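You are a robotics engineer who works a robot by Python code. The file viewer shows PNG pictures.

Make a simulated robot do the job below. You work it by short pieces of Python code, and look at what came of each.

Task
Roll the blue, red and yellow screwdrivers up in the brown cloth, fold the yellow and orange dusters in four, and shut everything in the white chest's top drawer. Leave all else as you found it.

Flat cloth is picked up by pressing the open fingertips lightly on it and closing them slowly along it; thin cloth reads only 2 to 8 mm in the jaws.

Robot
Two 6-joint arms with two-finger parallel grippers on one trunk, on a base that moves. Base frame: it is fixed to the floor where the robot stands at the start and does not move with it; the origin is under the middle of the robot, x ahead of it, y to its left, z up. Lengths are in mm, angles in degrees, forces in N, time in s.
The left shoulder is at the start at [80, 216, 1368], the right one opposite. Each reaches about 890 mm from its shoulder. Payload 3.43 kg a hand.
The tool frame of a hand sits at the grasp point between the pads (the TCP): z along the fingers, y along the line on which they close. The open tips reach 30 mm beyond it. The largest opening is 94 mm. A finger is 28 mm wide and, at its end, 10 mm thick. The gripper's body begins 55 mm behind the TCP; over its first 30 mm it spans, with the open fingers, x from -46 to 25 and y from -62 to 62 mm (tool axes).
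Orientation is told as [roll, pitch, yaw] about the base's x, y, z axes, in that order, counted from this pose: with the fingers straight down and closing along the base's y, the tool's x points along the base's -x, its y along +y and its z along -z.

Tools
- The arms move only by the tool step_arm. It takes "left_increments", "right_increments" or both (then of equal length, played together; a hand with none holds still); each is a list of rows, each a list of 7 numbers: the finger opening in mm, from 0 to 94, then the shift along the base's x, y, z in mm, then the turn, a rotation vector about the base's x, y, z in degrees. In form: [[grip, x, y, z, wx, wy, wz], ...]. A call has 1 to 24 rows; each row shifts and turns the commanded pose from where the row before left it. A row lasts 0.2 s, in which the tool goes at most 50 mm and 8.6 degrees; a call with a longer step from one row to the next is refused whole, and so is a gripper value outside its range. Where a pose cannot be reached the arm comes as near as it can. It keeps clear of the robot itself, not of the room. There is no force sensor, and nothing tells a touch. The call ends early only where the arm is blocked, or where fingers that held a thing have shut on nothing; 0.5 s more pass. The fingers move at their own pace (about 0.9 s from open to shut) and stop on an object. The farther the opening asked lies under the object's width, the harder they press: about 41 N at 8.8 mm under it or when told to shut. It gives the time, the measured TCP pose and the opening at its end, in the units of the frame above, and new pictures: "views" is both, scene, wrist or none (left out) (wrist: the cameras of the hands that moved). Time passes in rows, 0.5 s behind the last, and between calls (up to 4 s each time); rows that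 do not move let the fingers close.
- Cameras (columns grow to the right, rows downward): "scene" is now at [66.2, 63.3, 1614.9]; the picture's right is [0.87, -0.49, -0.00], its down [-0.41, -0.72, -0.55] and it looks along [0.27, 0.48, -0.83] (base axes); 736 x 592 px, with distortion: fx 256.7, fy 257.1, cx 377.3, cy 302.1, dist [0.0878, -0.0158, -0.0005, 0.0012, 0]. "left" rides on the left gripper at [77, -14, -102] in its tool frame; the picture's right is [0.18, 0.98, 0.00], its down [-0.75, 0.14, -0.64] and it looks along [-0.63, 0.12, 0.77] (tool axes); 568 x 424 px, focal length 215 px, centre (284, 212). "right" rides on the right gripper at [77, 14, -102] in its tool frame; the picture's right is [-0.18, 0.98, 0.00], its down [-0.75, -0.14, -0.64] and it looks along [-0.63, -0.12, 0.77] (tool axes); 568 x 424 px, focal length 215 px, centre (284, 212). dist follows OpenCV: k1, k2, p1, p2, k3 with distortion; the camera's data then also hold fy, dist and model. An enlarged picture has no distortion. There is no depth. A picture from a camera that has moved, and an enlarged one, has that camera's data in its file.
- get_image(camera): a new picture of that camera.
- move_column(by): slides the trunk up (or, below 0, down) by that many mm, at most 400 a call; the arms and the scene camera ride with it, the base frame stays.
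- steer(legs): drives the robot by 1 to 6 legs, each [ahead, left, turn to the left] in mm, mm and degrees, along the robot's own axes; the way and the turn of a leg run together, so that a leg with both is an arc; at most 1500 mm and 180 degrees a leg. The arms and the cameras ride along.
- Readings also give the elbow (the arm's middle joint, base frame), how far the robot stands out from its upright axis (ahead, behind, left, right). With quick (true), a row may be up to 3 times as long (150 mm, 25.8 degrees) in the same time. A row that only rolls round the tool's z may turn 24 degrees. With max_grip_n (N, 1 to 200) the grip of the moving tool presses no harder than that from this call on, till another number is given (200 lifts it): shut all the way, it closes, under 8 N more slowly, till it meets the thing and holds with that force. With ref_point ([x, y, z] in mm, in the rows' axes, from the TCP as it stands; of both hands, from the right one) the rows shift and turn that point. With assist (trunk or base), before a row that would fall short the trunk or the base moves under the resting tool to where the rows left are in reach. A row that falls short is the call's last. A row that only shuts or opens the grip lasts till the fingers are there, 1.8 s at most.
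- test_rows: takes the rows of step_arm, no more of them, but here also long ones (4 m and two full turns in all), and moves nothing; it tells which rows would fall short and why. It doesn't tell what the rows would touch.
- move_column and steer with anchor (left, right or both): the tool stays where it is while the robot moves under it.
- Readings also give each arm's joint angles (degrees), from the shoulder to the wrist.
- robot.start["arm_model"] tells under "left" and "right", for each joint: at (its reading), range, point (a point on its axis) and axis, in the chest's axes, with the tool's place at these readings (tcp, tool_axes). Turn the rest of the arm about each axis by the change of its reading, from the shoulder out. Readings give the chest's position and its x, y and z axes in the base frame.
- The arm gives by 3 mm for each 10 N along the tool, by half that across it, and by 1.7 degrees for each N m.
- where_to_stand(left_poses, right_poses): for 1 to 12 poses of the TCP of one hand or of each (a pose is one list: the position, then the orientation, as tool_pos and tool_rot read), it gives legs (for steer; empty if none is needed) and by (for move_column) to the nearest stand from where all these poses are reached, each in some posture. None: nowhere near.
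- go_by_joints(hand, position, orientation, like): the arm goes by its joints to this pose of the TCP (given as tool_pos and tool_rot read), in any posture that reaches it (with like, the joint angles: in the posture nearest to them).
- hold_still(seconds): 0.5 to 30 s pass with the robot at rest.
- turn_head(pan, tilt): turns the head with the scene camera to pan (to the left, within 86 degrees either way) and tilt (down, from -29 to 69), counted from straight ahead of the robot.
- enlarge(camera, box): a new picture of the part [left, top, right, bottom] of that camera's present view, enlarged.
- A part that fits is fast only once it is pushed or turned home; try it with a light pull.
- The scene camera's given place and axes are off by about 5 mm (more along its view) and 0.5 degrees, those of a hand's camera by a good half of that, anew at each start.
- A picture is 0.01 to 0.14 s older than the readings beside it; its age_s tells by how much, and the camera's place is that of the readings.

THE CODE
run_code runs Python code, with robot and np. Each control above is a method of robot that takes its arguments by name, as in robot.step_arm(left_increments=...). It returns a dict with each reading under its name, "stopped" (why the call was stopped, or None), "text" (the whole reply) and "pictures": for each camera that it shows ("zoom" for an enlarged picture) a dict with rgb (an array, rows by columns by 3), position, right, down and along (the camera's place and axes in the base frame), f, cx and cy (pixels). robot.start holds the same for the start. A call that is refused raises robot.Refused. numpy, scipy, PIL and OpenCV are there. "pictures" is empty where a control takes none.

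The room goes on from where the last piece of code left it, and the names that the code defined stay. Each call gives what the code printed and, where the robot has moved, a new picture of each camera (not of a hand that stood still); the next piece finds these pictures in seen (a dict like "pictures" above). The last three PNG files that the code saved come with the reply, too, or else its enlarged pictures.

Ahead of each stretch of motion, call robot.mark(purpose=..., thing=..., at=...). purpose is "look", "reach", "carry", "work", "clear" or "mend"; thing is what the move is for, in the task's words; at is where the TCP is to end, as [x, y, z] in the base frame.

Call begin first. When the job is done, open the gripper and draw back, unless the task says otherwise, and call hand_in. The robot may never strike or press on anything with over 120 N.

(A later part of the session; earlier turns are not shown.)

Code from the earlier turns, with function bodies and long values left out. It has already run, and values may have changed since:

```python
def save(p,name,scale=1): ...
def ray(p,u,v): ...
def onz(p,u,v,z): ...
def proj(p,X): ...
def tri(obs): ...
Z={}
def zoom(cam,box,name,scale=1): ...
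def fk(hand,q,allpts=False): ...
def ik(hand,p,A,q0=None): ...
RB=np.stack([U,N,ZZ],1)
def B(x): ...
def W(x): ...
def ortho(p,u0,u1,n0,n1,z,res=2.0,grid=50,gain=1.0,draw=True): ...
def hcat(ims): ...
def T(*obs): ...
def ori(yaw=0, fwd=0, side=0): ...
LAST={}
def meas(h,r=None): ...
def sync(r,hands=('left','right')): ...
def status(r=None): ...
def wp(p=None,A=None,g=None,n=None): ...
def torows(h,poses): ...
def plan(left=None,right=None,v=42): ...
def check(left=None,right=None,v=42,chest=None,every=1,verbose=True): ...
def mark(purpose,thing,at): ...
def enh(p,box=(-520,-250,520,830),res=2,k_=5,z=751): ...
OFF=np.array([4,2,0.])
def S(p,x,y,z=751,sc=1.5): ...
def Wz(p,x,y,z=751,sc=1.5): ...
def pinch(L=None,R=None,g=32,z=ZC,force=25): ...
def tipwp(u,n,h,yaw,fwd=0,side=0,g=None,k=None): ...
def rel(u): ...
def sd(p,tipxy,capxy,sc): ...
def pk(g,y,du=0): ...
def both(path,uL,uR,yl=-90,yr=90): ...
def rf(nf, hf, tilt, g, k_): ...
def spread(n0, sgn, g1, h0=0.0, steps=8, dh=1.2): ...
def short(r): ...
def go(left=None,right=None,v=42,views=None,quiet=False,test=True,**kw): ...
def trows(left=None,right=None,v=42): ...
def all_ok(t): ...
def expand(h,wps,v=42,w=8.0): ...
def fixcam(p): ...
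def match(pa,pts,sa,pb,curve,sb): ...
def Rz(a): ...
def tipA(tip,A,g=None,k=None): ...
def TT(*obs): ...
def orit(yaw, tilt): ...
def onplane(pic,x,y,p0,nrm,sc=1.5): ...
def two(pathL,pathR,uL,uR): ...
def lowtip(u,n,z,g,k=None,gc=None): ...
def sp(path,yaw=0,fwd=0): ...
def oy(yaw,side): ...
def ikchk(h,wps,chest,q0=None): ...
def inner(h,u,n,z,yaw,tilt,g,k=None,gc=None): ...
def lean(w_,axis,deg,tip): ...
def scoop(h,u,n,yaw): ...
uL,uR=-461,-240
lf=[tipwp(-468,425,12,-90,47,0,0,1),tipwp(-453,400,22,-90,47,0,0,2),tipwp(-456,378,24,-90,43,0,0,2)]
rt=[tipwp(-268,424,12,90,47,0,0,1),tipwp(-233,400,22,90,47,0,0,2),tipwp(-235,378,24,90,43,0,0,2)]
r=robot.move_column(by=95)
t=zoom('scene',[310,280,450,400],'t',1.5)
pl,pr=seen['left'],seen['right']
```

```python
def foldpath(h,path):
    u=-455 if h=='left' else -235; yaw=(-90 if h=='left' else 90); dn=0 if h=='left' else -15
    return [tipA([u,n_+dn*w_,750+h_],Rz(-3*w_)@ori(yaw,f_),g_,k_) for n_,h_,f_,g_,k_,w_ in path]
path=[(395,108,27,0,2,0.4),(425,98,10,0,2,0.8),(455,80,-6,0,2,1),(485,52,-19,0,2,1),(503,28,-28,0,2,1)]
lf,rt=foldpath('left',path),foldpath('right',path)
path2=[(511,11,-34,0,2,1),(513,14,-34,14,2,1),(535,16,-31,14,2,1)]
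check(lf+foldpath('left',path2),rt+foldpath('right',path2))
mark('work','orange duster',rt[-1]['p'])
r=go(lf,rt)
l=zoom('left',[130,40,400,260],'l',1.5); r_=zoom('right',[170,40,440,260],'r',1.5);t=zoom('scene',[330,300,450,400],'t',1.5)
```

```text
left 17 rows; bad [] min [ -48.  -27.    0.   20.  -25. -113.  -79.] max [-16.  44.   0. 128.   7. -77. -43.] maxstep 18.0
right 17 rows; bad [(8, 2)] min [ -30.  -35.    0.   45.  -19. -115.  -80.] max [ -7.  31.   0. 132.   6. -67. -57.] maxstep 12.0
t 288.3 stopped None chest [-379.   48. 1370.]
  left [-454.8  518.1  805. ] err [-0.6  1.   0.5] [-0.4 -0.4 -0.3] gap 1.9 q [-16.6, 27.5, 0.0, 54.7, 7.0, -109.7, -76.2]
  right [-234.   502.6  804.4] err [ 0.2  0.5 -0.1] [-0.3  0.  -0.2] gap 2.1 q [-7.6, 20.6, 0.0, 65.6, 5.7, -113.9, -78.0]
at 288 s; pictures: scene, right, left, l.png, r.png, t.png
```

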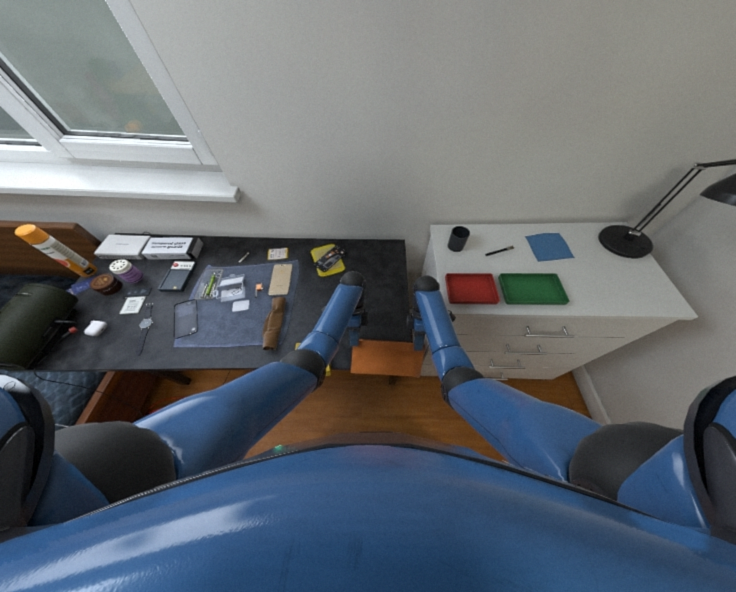

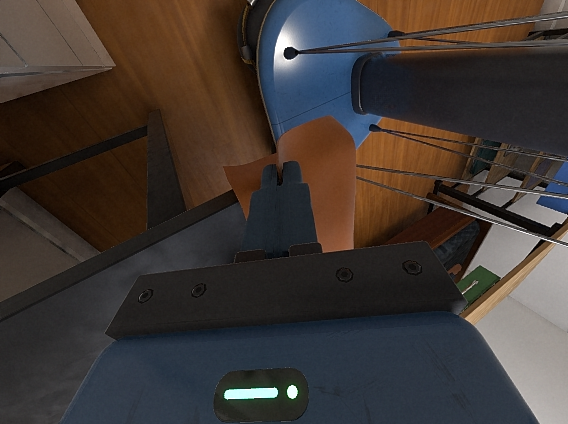

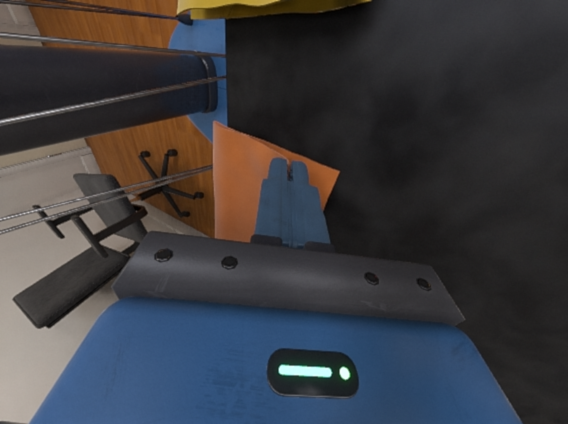

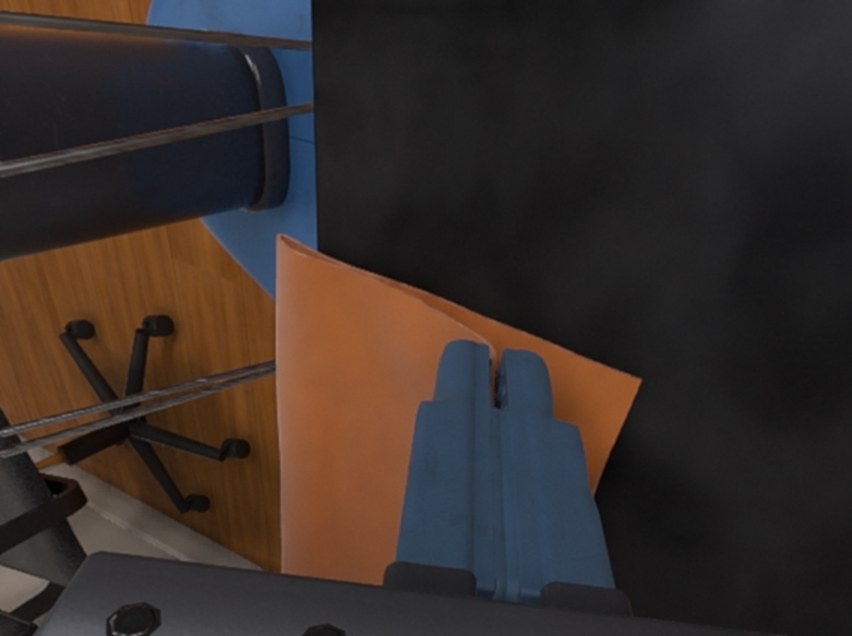

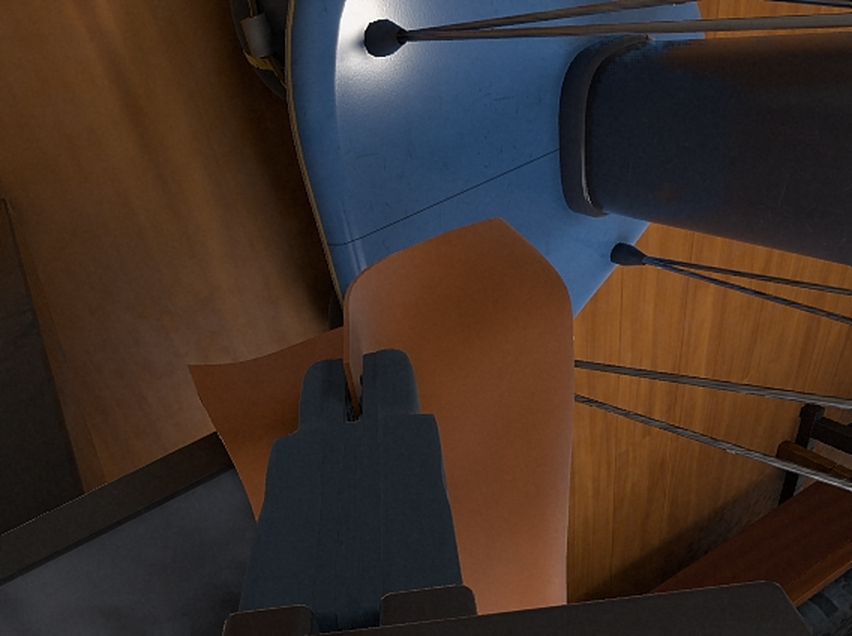

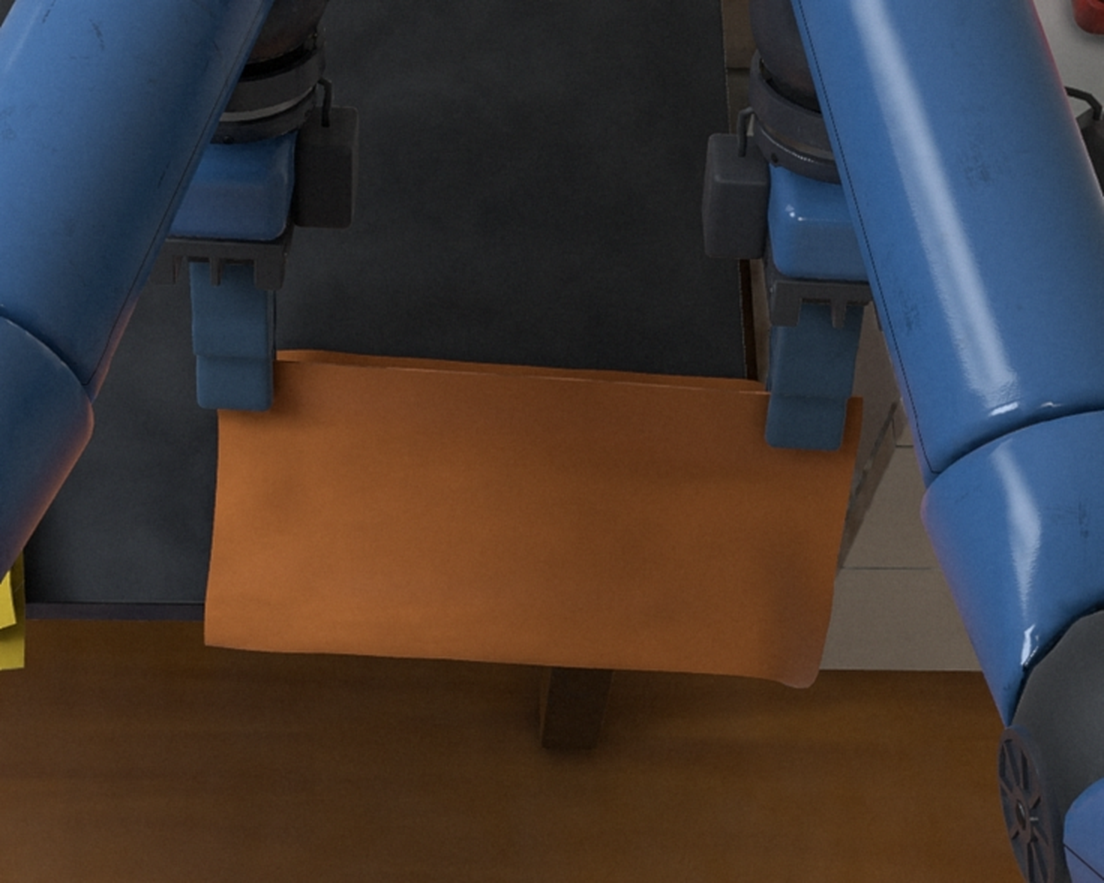

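```python
print('H',Wz(l,640,378,752).round(0),'far@table',Wz(r_,225,437,752).round(0),S(t,300,351,752).round(0),S(t,750,380,752).round(0))
path2=[(512,11,-34,0,2,1),(512,11,-34,14,1,1),(508,14,-34,14,1,1),(516,14,-33,14,1,1),(540,16,-30,14,2,1),(552,40,-26,14,1,1)]
lf,rt=foldpath('left',path2),foldpath('right',path2); check(lf,rt)
mark('work','orange duster',rt[0]['p'])
r=go(lf,rt)
l=zoom('left',[130,40,400,260],'l',1.5); r_=zoom('right',[170,40,440,260],'r',1.5);t=zoom('scene',[330,300,450,400],'t',1.5)
```

```text
H [-462.  535.  752.] far@table [-243.  520.  752.] [-434.  531.  752.] [-252.  519.  752.]
left 8 rows; bad [] min [ -16.   32.    0.   23.    6. -107.  -79.] max [-16.  43.   0.  44.   7. -96. -77.] maxstep 19.0
right 8 rows; bad [] min [  -7.   24.    0.   46.    5. -112.  -80.] max [  -7.   31.    0.   58.    6. -106.  -79.] maxstep 11.0
t 290.8 stopped None chest [-379.   46. 1370.]
  left [-455.2  565.2  817.5] err [-0.8  0.1  0.5] [-0.  -0.1 -0.2] gap 13.9 q [-15.5, 36.5, 0.0, 42.1, 5.5, -104.0, -77.8]
  right [-234.2  548.9  817.4] err [ 0.1 -1.3  0.4] [-0.4 -0.2 -0.2] gap 14.1 q [-7.1, 28.5, 0.0, 55.9, 4.8, -110.3, -78.8]
at 291 s; pictures: scene, right, left, l.png, r.png, t.png
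```

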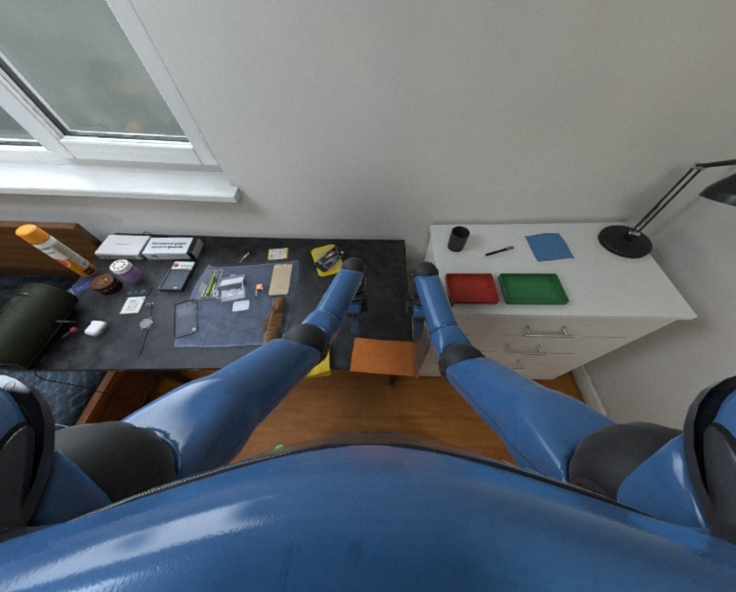

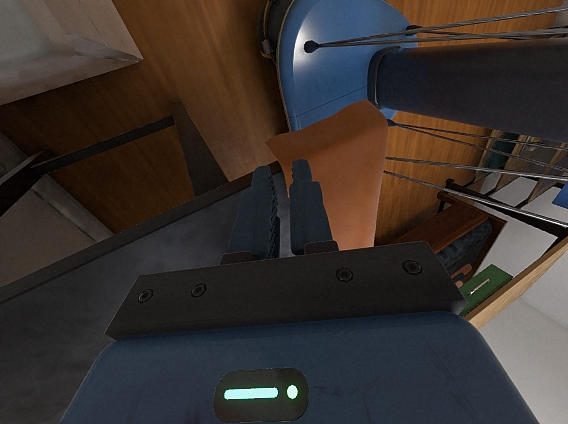

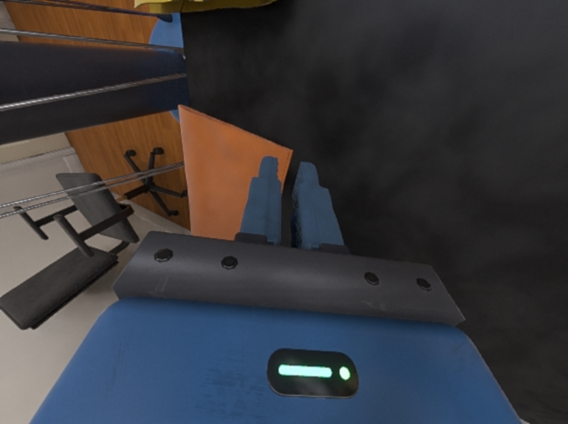

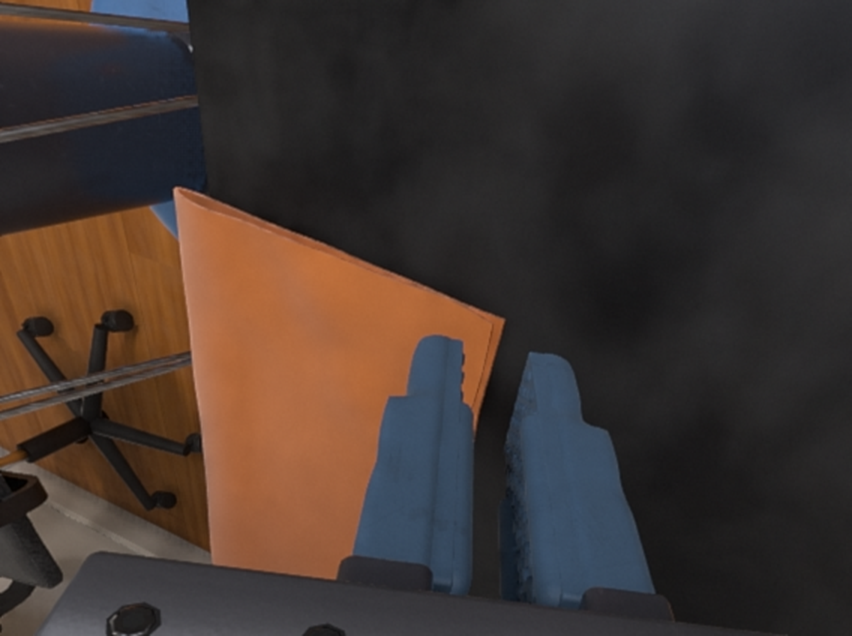

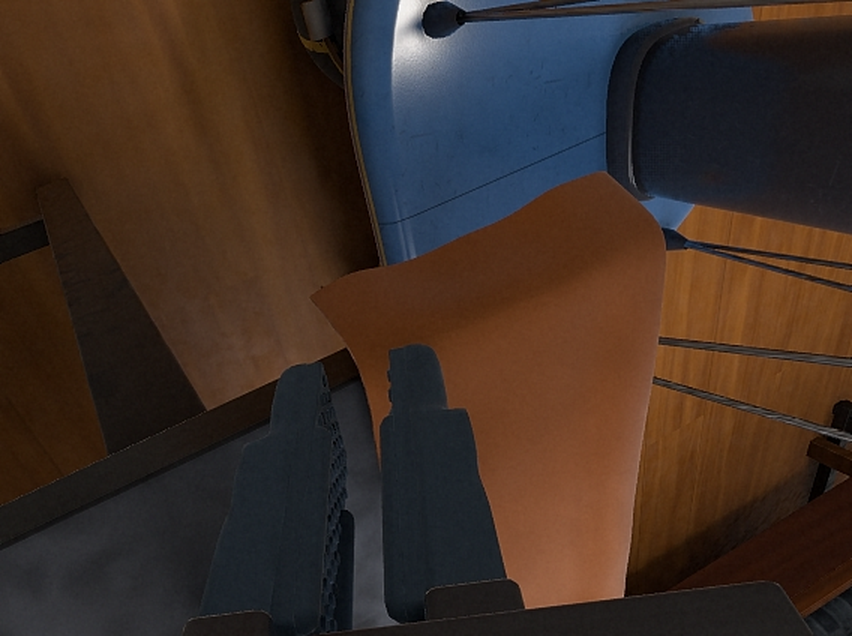

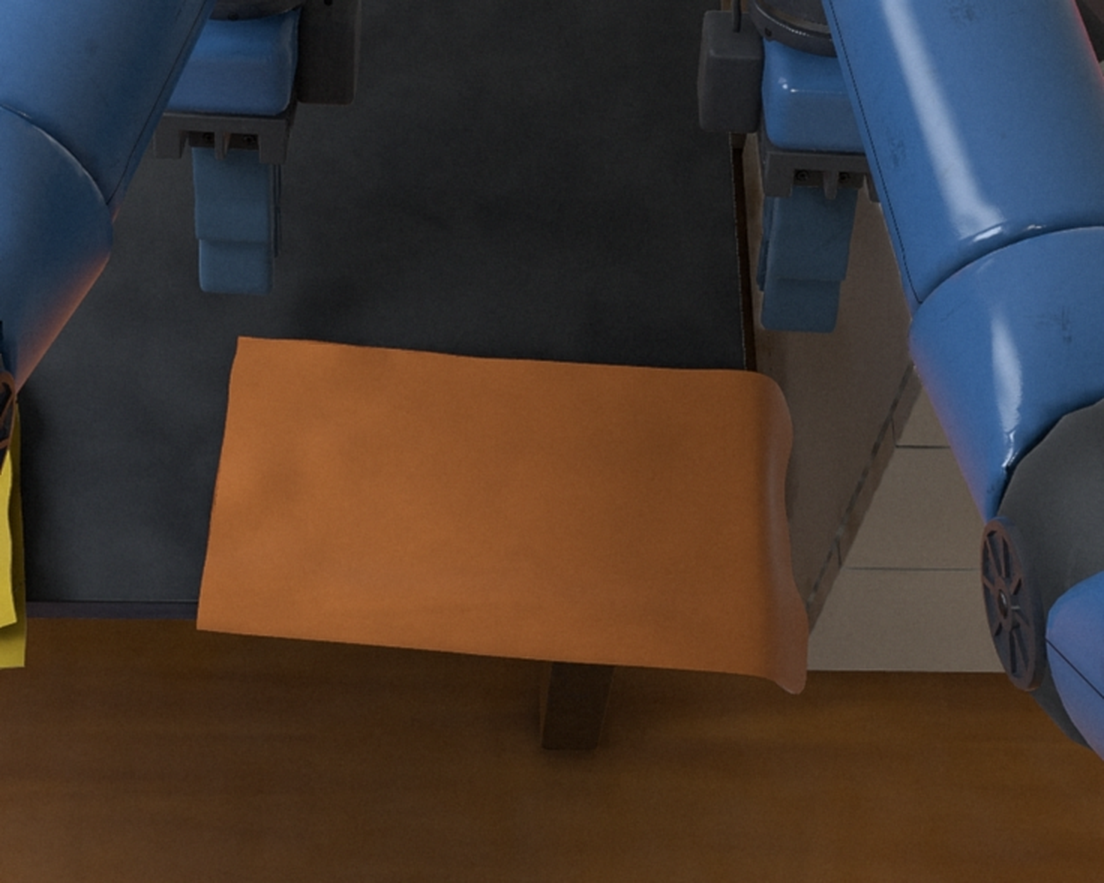

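```python
for nm,x,y,z in [('H',238,337,756),('foldL',197,629,756),('far@edge',750,372,756),('fold@edge',760,674,756)]: print(nm,S(t,x,y,z).round(0))
print('far corner',TT((t,793,430),(r_,310,297)),'fold corner',TT((t,803,688),(r_,605,172)))
lf=[tipwp(-520,570,85,-75,-12,0,30,3),tipwp(-775,575,105,-6,5,0,60,11)]
rt=[tipwp(-218,485,62,58,-9,-14,35,5),tipwp(-192,465,32,16,0,-48,70,7),tipwp(-185,462,-3,-3,0,-70,80,4)]
check(lf,rt); t_=trows(lf,rt)
```

```text
H [-459.  534.  756.]
foldL [-469.  414.  756.]
far@edge [-253.  520.  756.]
fold@edge [-257.  398.  756.]
far corner (array([-236.6,  515.3,  708.6]), [4.0, 4.0]) fold corner (array([-238. ,  400. ,  722.1]), [2.3, 2.3])
left 16 rows; bad [] min [ -13.   18.    0.   56.    2. -110.  -73.] max [  22.   31.    0.   88.    5. -101.  -28.] maxstep 10.0
right 16 rows; bad [] min [  -6.    3.    0.   37.    7. -112.  -74.] max [  31.   23.    0.   95.   56. -102.  -36.] maxstep 15.0
16 every row is in reach
at 291 s; pictures: scene
```

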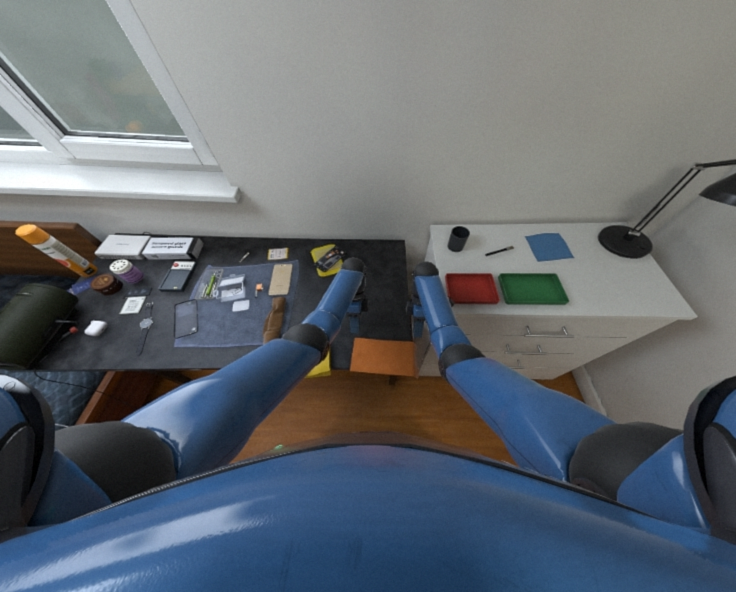

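```python
mark('reach','orange duster',rt[-1]['p'])
r=go(lf,rt)
r_=zoom('right',[170,60,400,260],'r',1.5);t=zoom('scene',[340,320,470,410],'t',1.5); l=zoom('left',[130,20,430,260],'l',1.5)
```

```text
t 295.0 stopped None chest [-380.   46. 1370.]
  left [-775.3  572.   885.1] err [-0.3 -0.4  0.2] [ 0.  -0.1 -0.2] gap 60.4 q [22.6, 18.5, 0.0, 87.4, 2.1, -101.3, -28.5]
  right [-156.2  461.6  758.1] err [ 0.6 -0.4  0.8] [-0.4  0.3  0.1] gap 80.2 q [31.1, 18.9, 0.0, 36.2, 55.5, -101.9, -40.7]
at 295 s; pictures: scene, right, left, r.png, t.png, l.png
```

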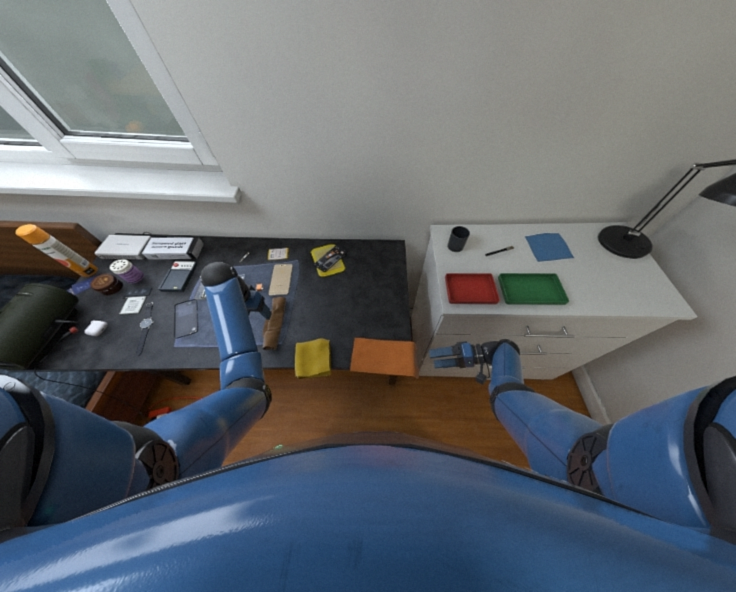

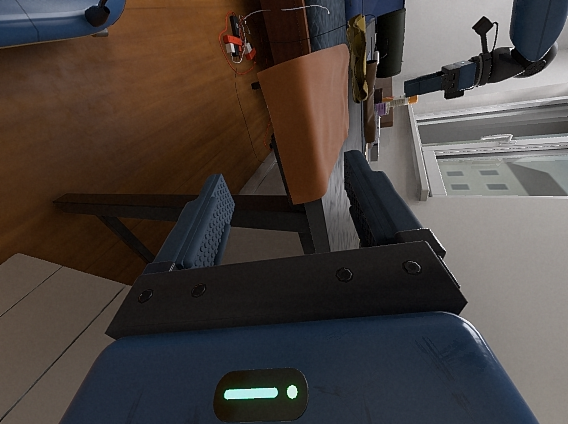

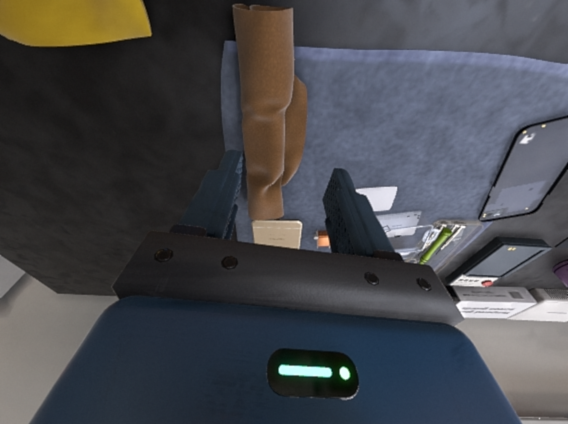

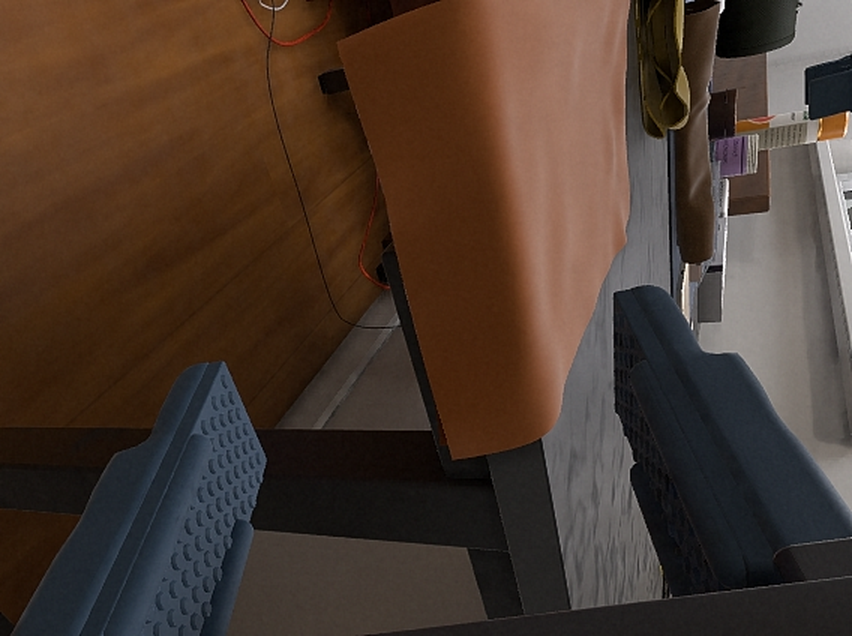

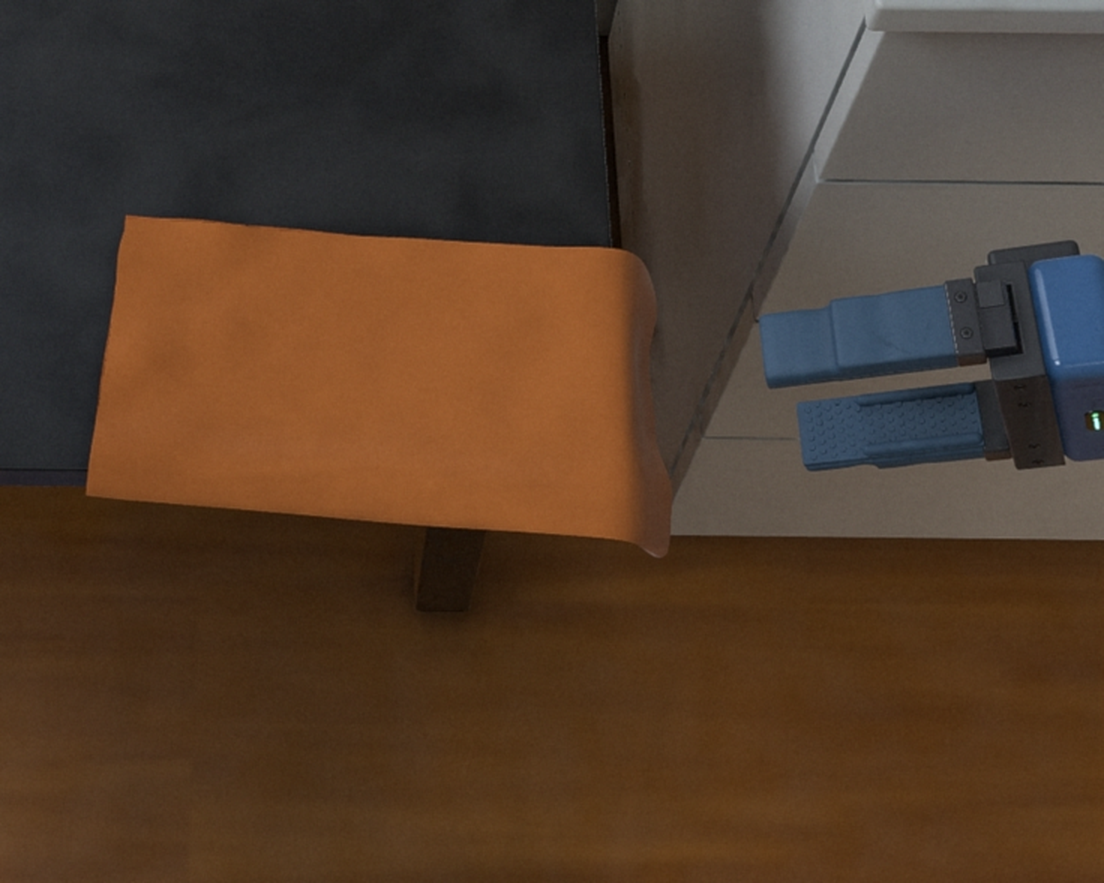

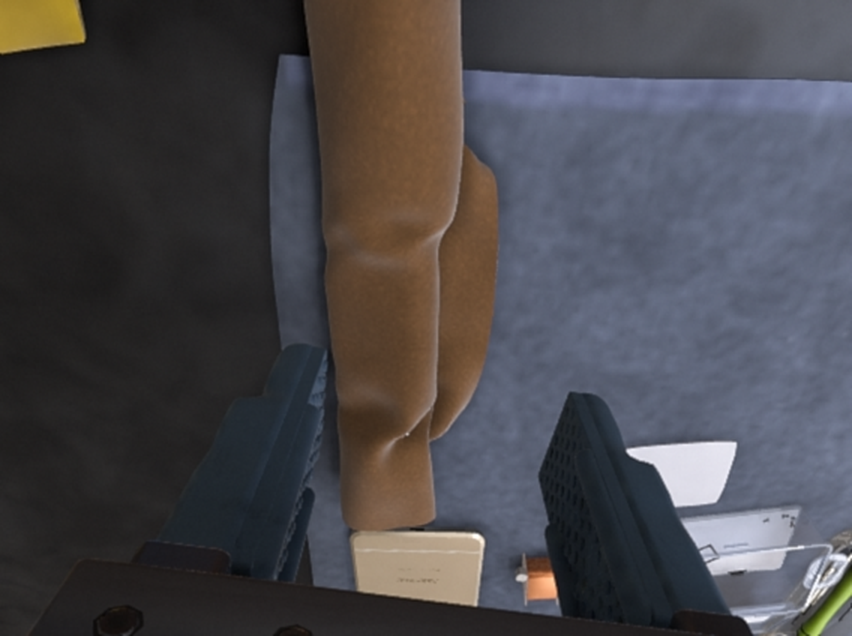

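```python
Nn=np.array([0,1,0]); Nu=np.array([1,0,0])
print('near',TT((t,663,556),(r_,338,40)),'far',TT((t,656,310),(r_,452,460)))
match(r_,[(370,160),(397,260),(420,340)],1.5,t,[(656,310),(650,350),(655,420),(670,480),(668,548)],1.5)
print('beam bottom',[onplane(r_,x,y,np.array([uu,0,0]),Nu).round(0) for uu in (-262,-272,-285) for x,y in [(384,245),(441,470)]])
print('slab top',Wz(r_,542,440,750).round(0),Wz(r_,569,605,750).round(0),'slab bottom',onplane(r_,487,458,np.array([-252,0,0]),Nu).round(0))
p,A=meas('right'); print(A.round(2))
```

```text
near (array([-241.3,  401.2,  720.2]), [1.3, 1.3]) far (array([-231.3,  513.6,  723.3]), [9.8, 9.8])
(370, 160) [-237.  429.  723.] 0.2
(397, 260) [-240.  458.  720.] 0.0
(420, 340) [-240.  483.  721.] 0.4
beam bottom [array([-262.,  461.,  706.]), array([-262.,  557.,  703.]), array([-272.,  465.,  701.]), array([-272.,  566.,  697.]), array([-285.,  470.,  694.]), array([-285.,  577.,  690.])]
slab top [-253.  533.  750.] [-252.  623.  750.] slab bottom [-252.  541.  728.]
[[-0.  -0.3 -0.9]
 [-1.   0.1 -0. ]
 [ 0.1  0.9 -0.3]]
at 295 s; pictures: none, as the robot has not moved
```

```python
AR=Rz(-3)@ori(0,0,-70); yu=AR[:,1]*np.sign(AR[2,1]); N=459
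rt=[lowtip(-215,N,705,72,1),lowtip(-258,N,707,72,2),lowtip(-258,N,714.5,72,1),lowtip(-249,N,720,66,1),lowtip(-241,N,728,56,1),lowtip(-236,N,740,44,1),lowtip(-237,N,750,32,1)]
check(right=rt); mark('reach','orange duster',rt[-1]['p'])
r=go(right=rt)
r_=zoom('right',[170,60,400,260],'r',1.5);t=zoom('scene',[385,330,455,385],'t',1.5)
```

```text
right 8 rows; bad [] min [ 20.   7.   0.  45.  61. -99. -39.] max [ 26.  12.   0.  58.  65. -93. -31.] maxstep 3.0
t 297.1 stopped None chest [-379.   46. 1370.]
  left [-775.   572.3  885. ] err [ 0.  -0.1  0.1] [-0.1 -0.1 -0.2] gap 60.4 q [22.6, 18.5, 0.0, 87.4, 2.1, -101.4, -28.5]
  right [-213.8  457.6  775.8] err [ 0.5 -0.2  0.5] [-0.1  0.1  0.1] gap 38.2 q [24.2, 6.8, 0.0, 57.9, 62.8, -99.2, -31.1]
at 297 s; pictures: scene, right, r.png, t.png
```

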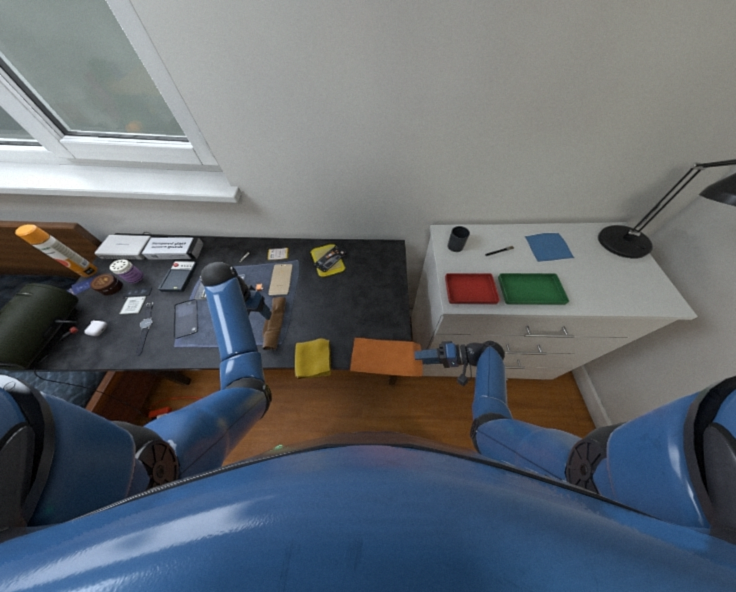

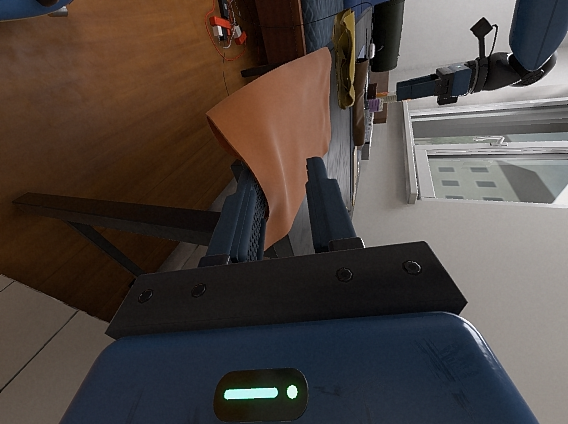

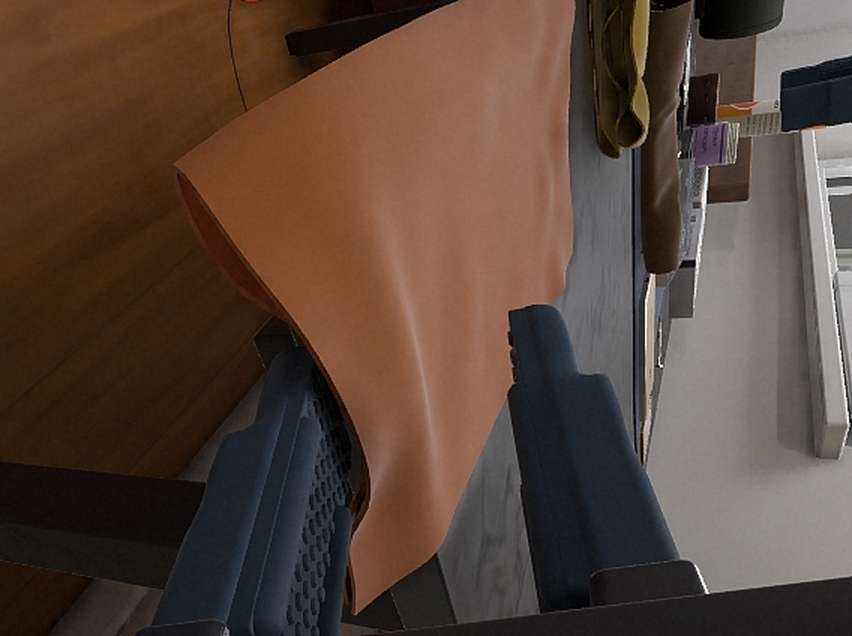

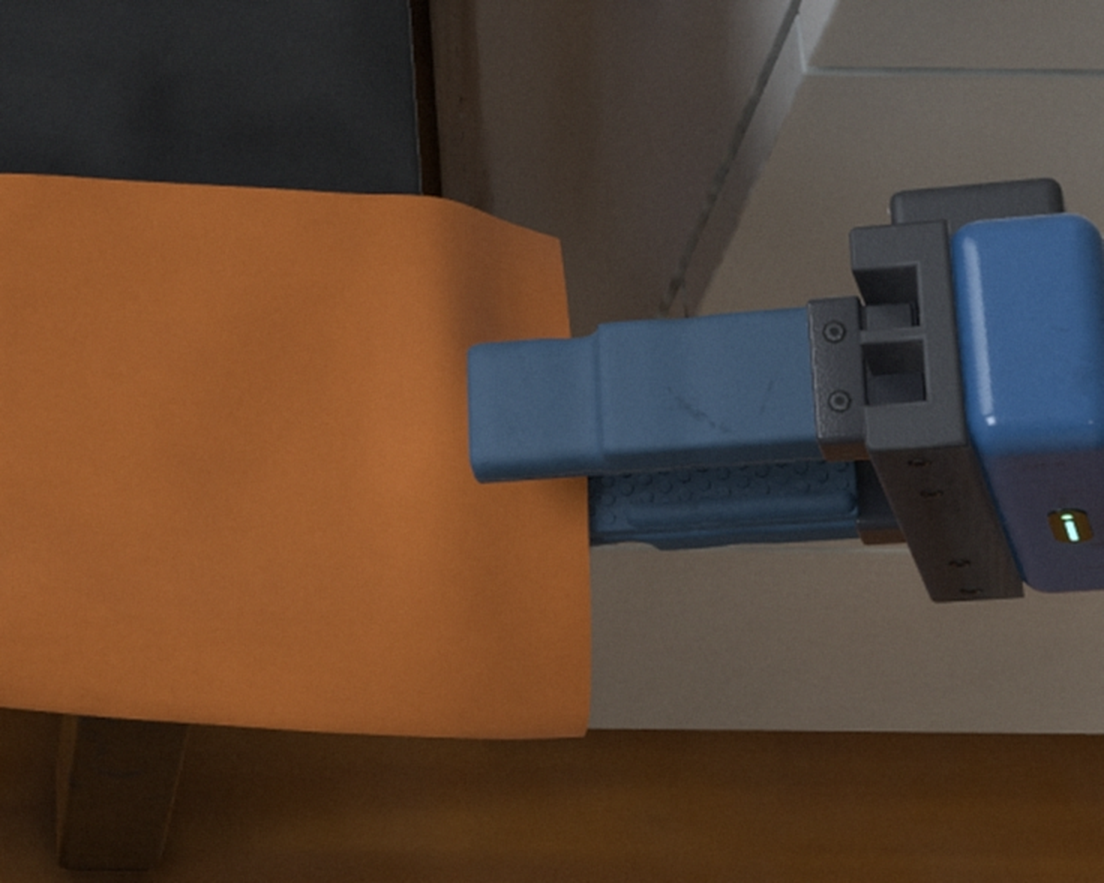

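```python
r5=zoom('right',[215,130,315,250],'r',1.5)
p,A=meas('right'); g=LAST['right_finger_gap']
print('lower tip',(p+30*A[:,2]-yu*g/2).round(0))
for z in (753,757): print([(A.T@(S(t,590,510,z)-p)).round(1)])
print('finger step px check',[(A.T@(S(t,655,548,752)-p)).round(1)], (proj(t,((p+30*A[:,2]-yu*g/2+14*A[:,0])[None]-OFF)@RB.T)*1.5).round(0),(proj(t,((p+30*A[:,2]+yu*g/2+14*A[:,0])[None]-OFF)@RB.T)*1.5).round(0))
```

```text
lower tip [-235.  459.  748.]
[array([  9.7, -18.8,  15.2])]
[array([ 11.1, -14.8,  14.4])]
finger step px check [array([ 17.1, -24.5,   2.4])] [[523. 534.]] [[484. 474.]]
at 297 s; pictures: r.png
```

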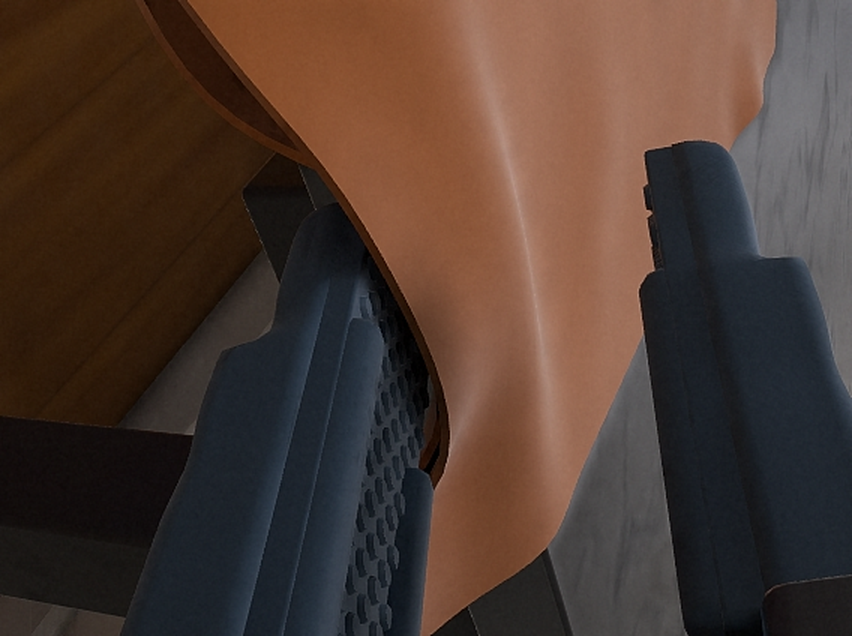

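```python
rt=[lowtip(-238,N,751,28,1,14),lowtip(-239,N,751,18,1,0),lowtip(-240,N,752,6,1,0),wp(n=2)]
r=go(right=rt,max_grip_n=30)
r5=zoom('right',[215,110,335,250],'r',1.5); t=zoom('scene',[345,330,455,385],'t',1.5)
```

```text
t 299.3 stopped None chest [-379.   46. 1370.]
  left [-774.9  572.2  885. ] err [ 0.1 -0.2  0.1] [-0.1 -0.1 -0.2] gap 60.4 q [22.6, 18.5, 0.0, 87.4, 2.1, -101.4, -28.5]
  right [-212.5  457.6  766.2] err [0.4 0.  1.1] [-0.2  0.3  0.1] gap 2.7 q [24.4, 8.3, 0.0, 53.8, 62.4, -98.3, -33.5]
at 299 s; pictures: scene, right, r.png, t.png
```

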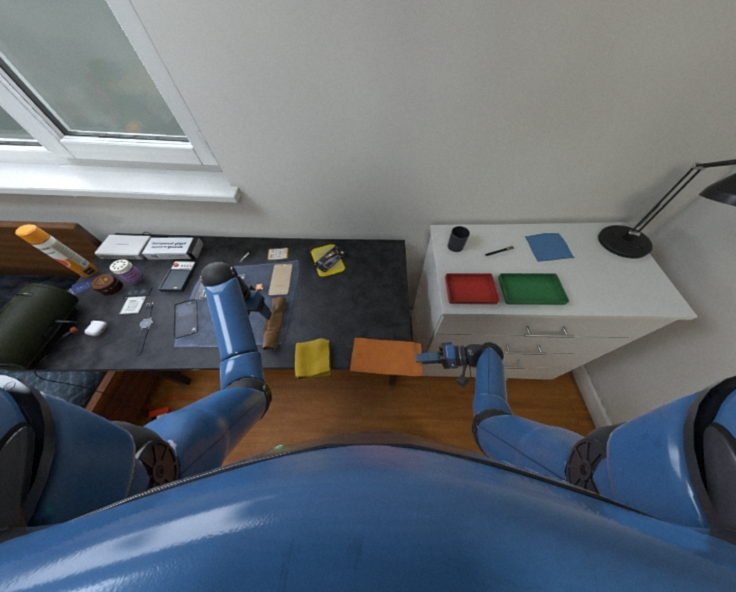

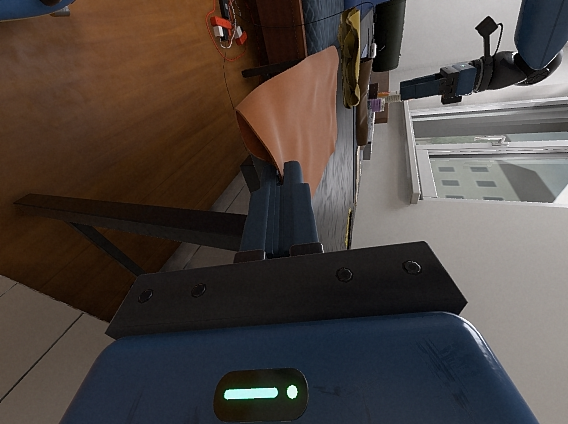

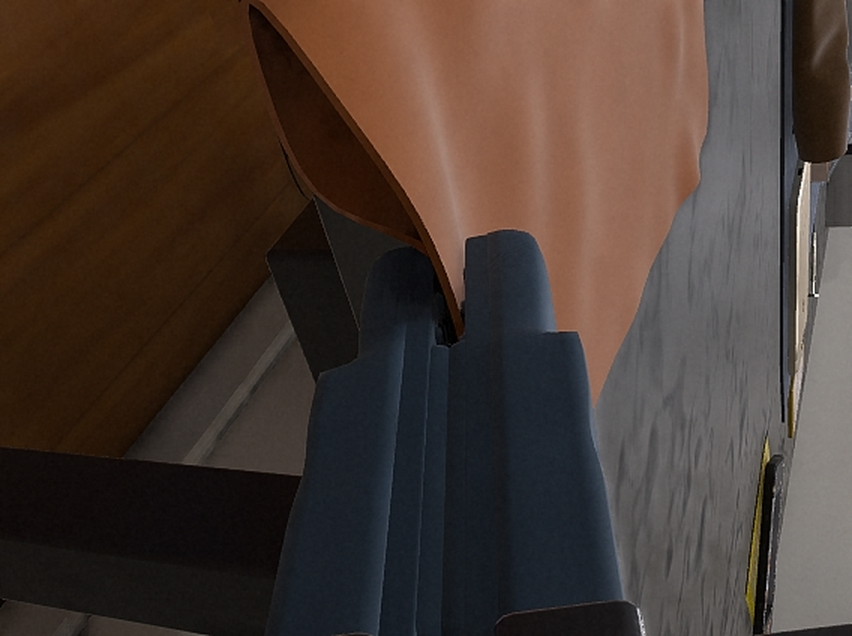

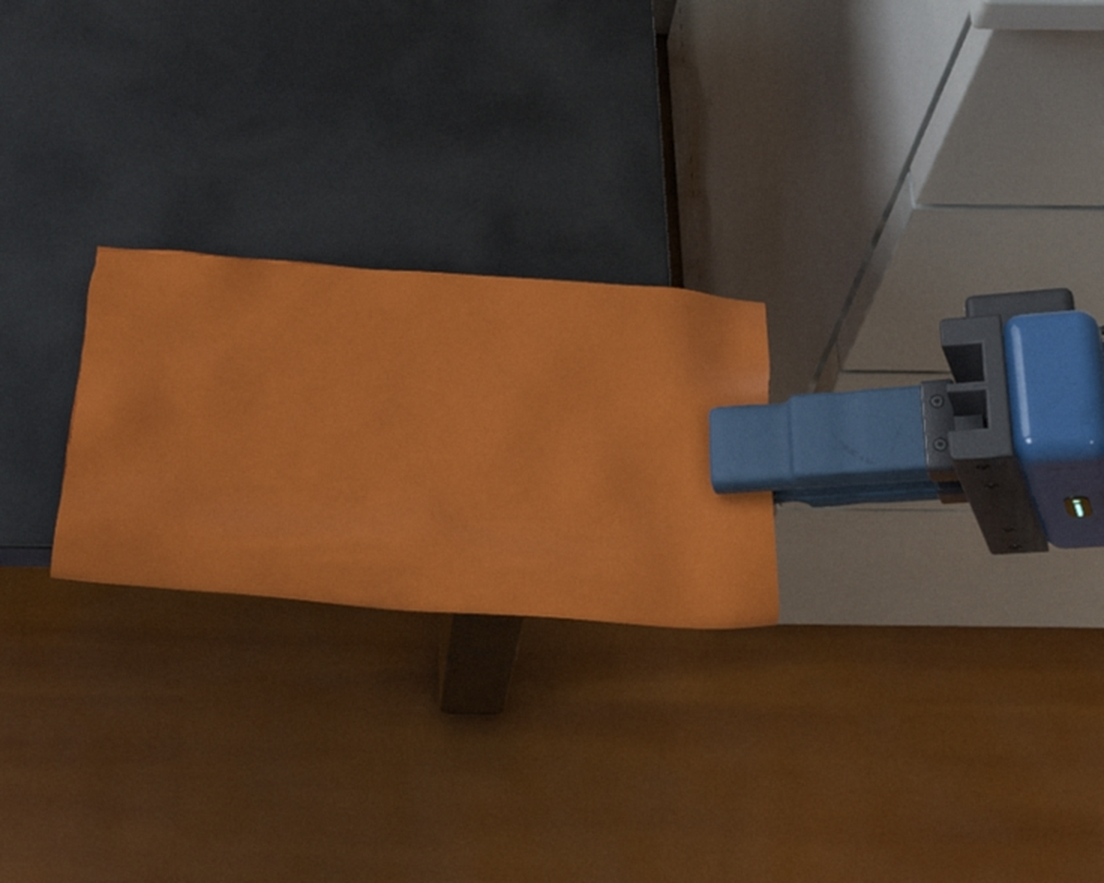

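```python
r5=zoom('right',[228,105,308,195],'r0',1)
img=(255*(r5['rgb']/255.)**0.55).astype(np.uint8); save(img,'r.png',2)
p,A=meas('right')
for x,y in [(250,5),(270,100),(300,190),(360,222),(420,243)]: pass
l=zoom('left',[0,0,200,200],'l',1)
```

```text
at 299 s; pictures: r0.png, r.png, l.png
```

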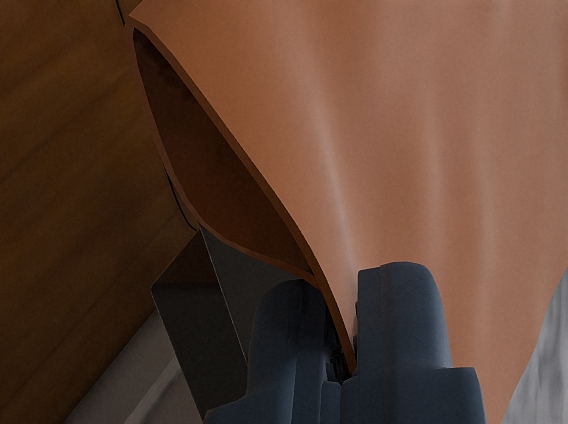

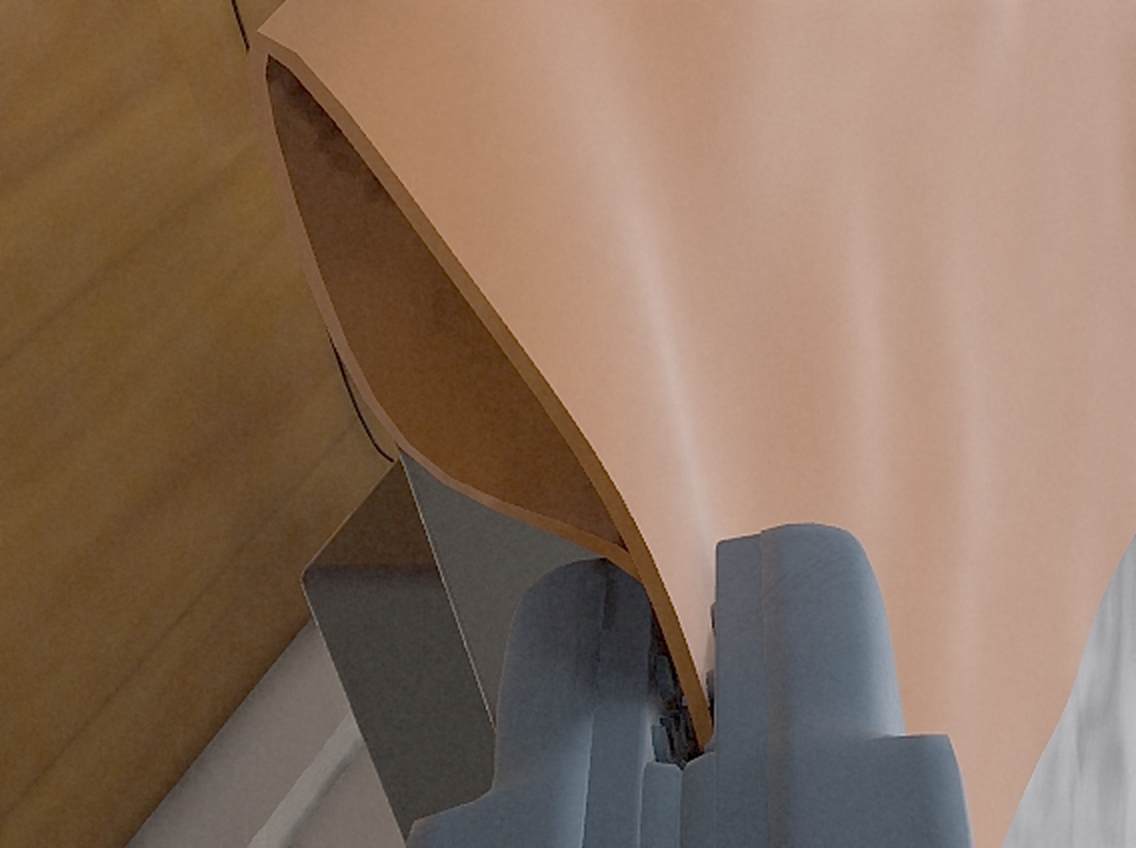

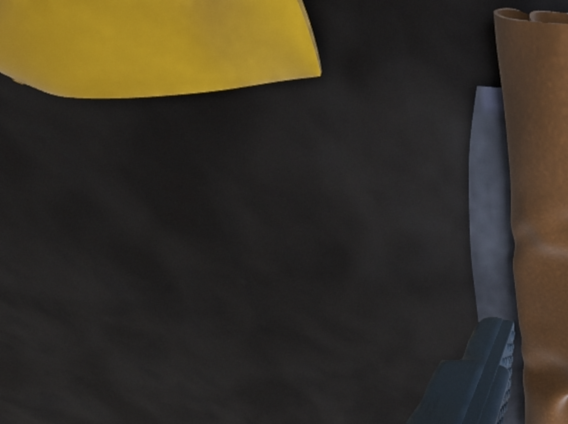

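```python
print('left end',S(t,98,248,756).round(0),S(t,51,577,756).round(0),'right end',S(t,766,303,752).round(0),S(t,778,624,752).round(0))
def fp(path): return [tipA([u_,n_,750+h_],Rz(-3.5)@ori(0,0,s_),g_,k_) for u_,n_,h_,s_,g_,k_ in path]
p1=fp([(-244,459.5,18,-62,0,1),(-258,460.5,45,-47,0,2)])
p2=fp([(-290,462,80,-24,0,3),(-340,465,94,-2,0,3),(-390,469,78,17,0,3),(-425,472,45,31,0,2),(-443,473,17,38,0,2),(-470,475,20,35,14,2)])
check(right=p1+p2); t_=trows(right=p1+p2)
mark('work','orange duster',p1[-1]['p'])
r=go(right=p1)
r5=zoom('right',[180,60,380,250],'r',1.5); t=zoom('scene',[345,330,455,385],'t',1.5)
```

```text
left end [-459.  534.  756.] [-469.  414.  756.] right end [-220.  516.  752.] [-226.  401.  752.]
right 18 rows; bad [(15, 6), (16, 8), (17, 10)] min [ -51.   -5.    0.   12.  -21. -112.  -24.] max [ 22.  48.   0. 108.  58. -88.  60.] maxstep 26.0
18 right hand would fall short: row 16, 18 (row 16: the arm is stretched; short by 6.0 mm and 1.0 degrees; the last pose is in reach with the trunk moved by -50.0 mm; with assist the robot looks for a place from which the rows are in reach)
t 300.4 stopped None chest [-379.   46. 1370.]
  left [-775.1  572.3  885. ] err [-0.1 -0.1  0.1] [-0.1 -0.1 -0.2] gap 60.4 q [22.6, 18.5, 0.0, 87.4, 2.1, -101.4, -28.5]
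  right [-235.3  458.8  816.5] err [ 0.8 -0.3  1. ] [-0.2  0.2 -0. ] gap 2.7 q [13.9, -3.2, 0.0, 90.8, 46.5, -95.9, -8.6]
at 301 s; pictures: scene, right, r.png, t.png
```

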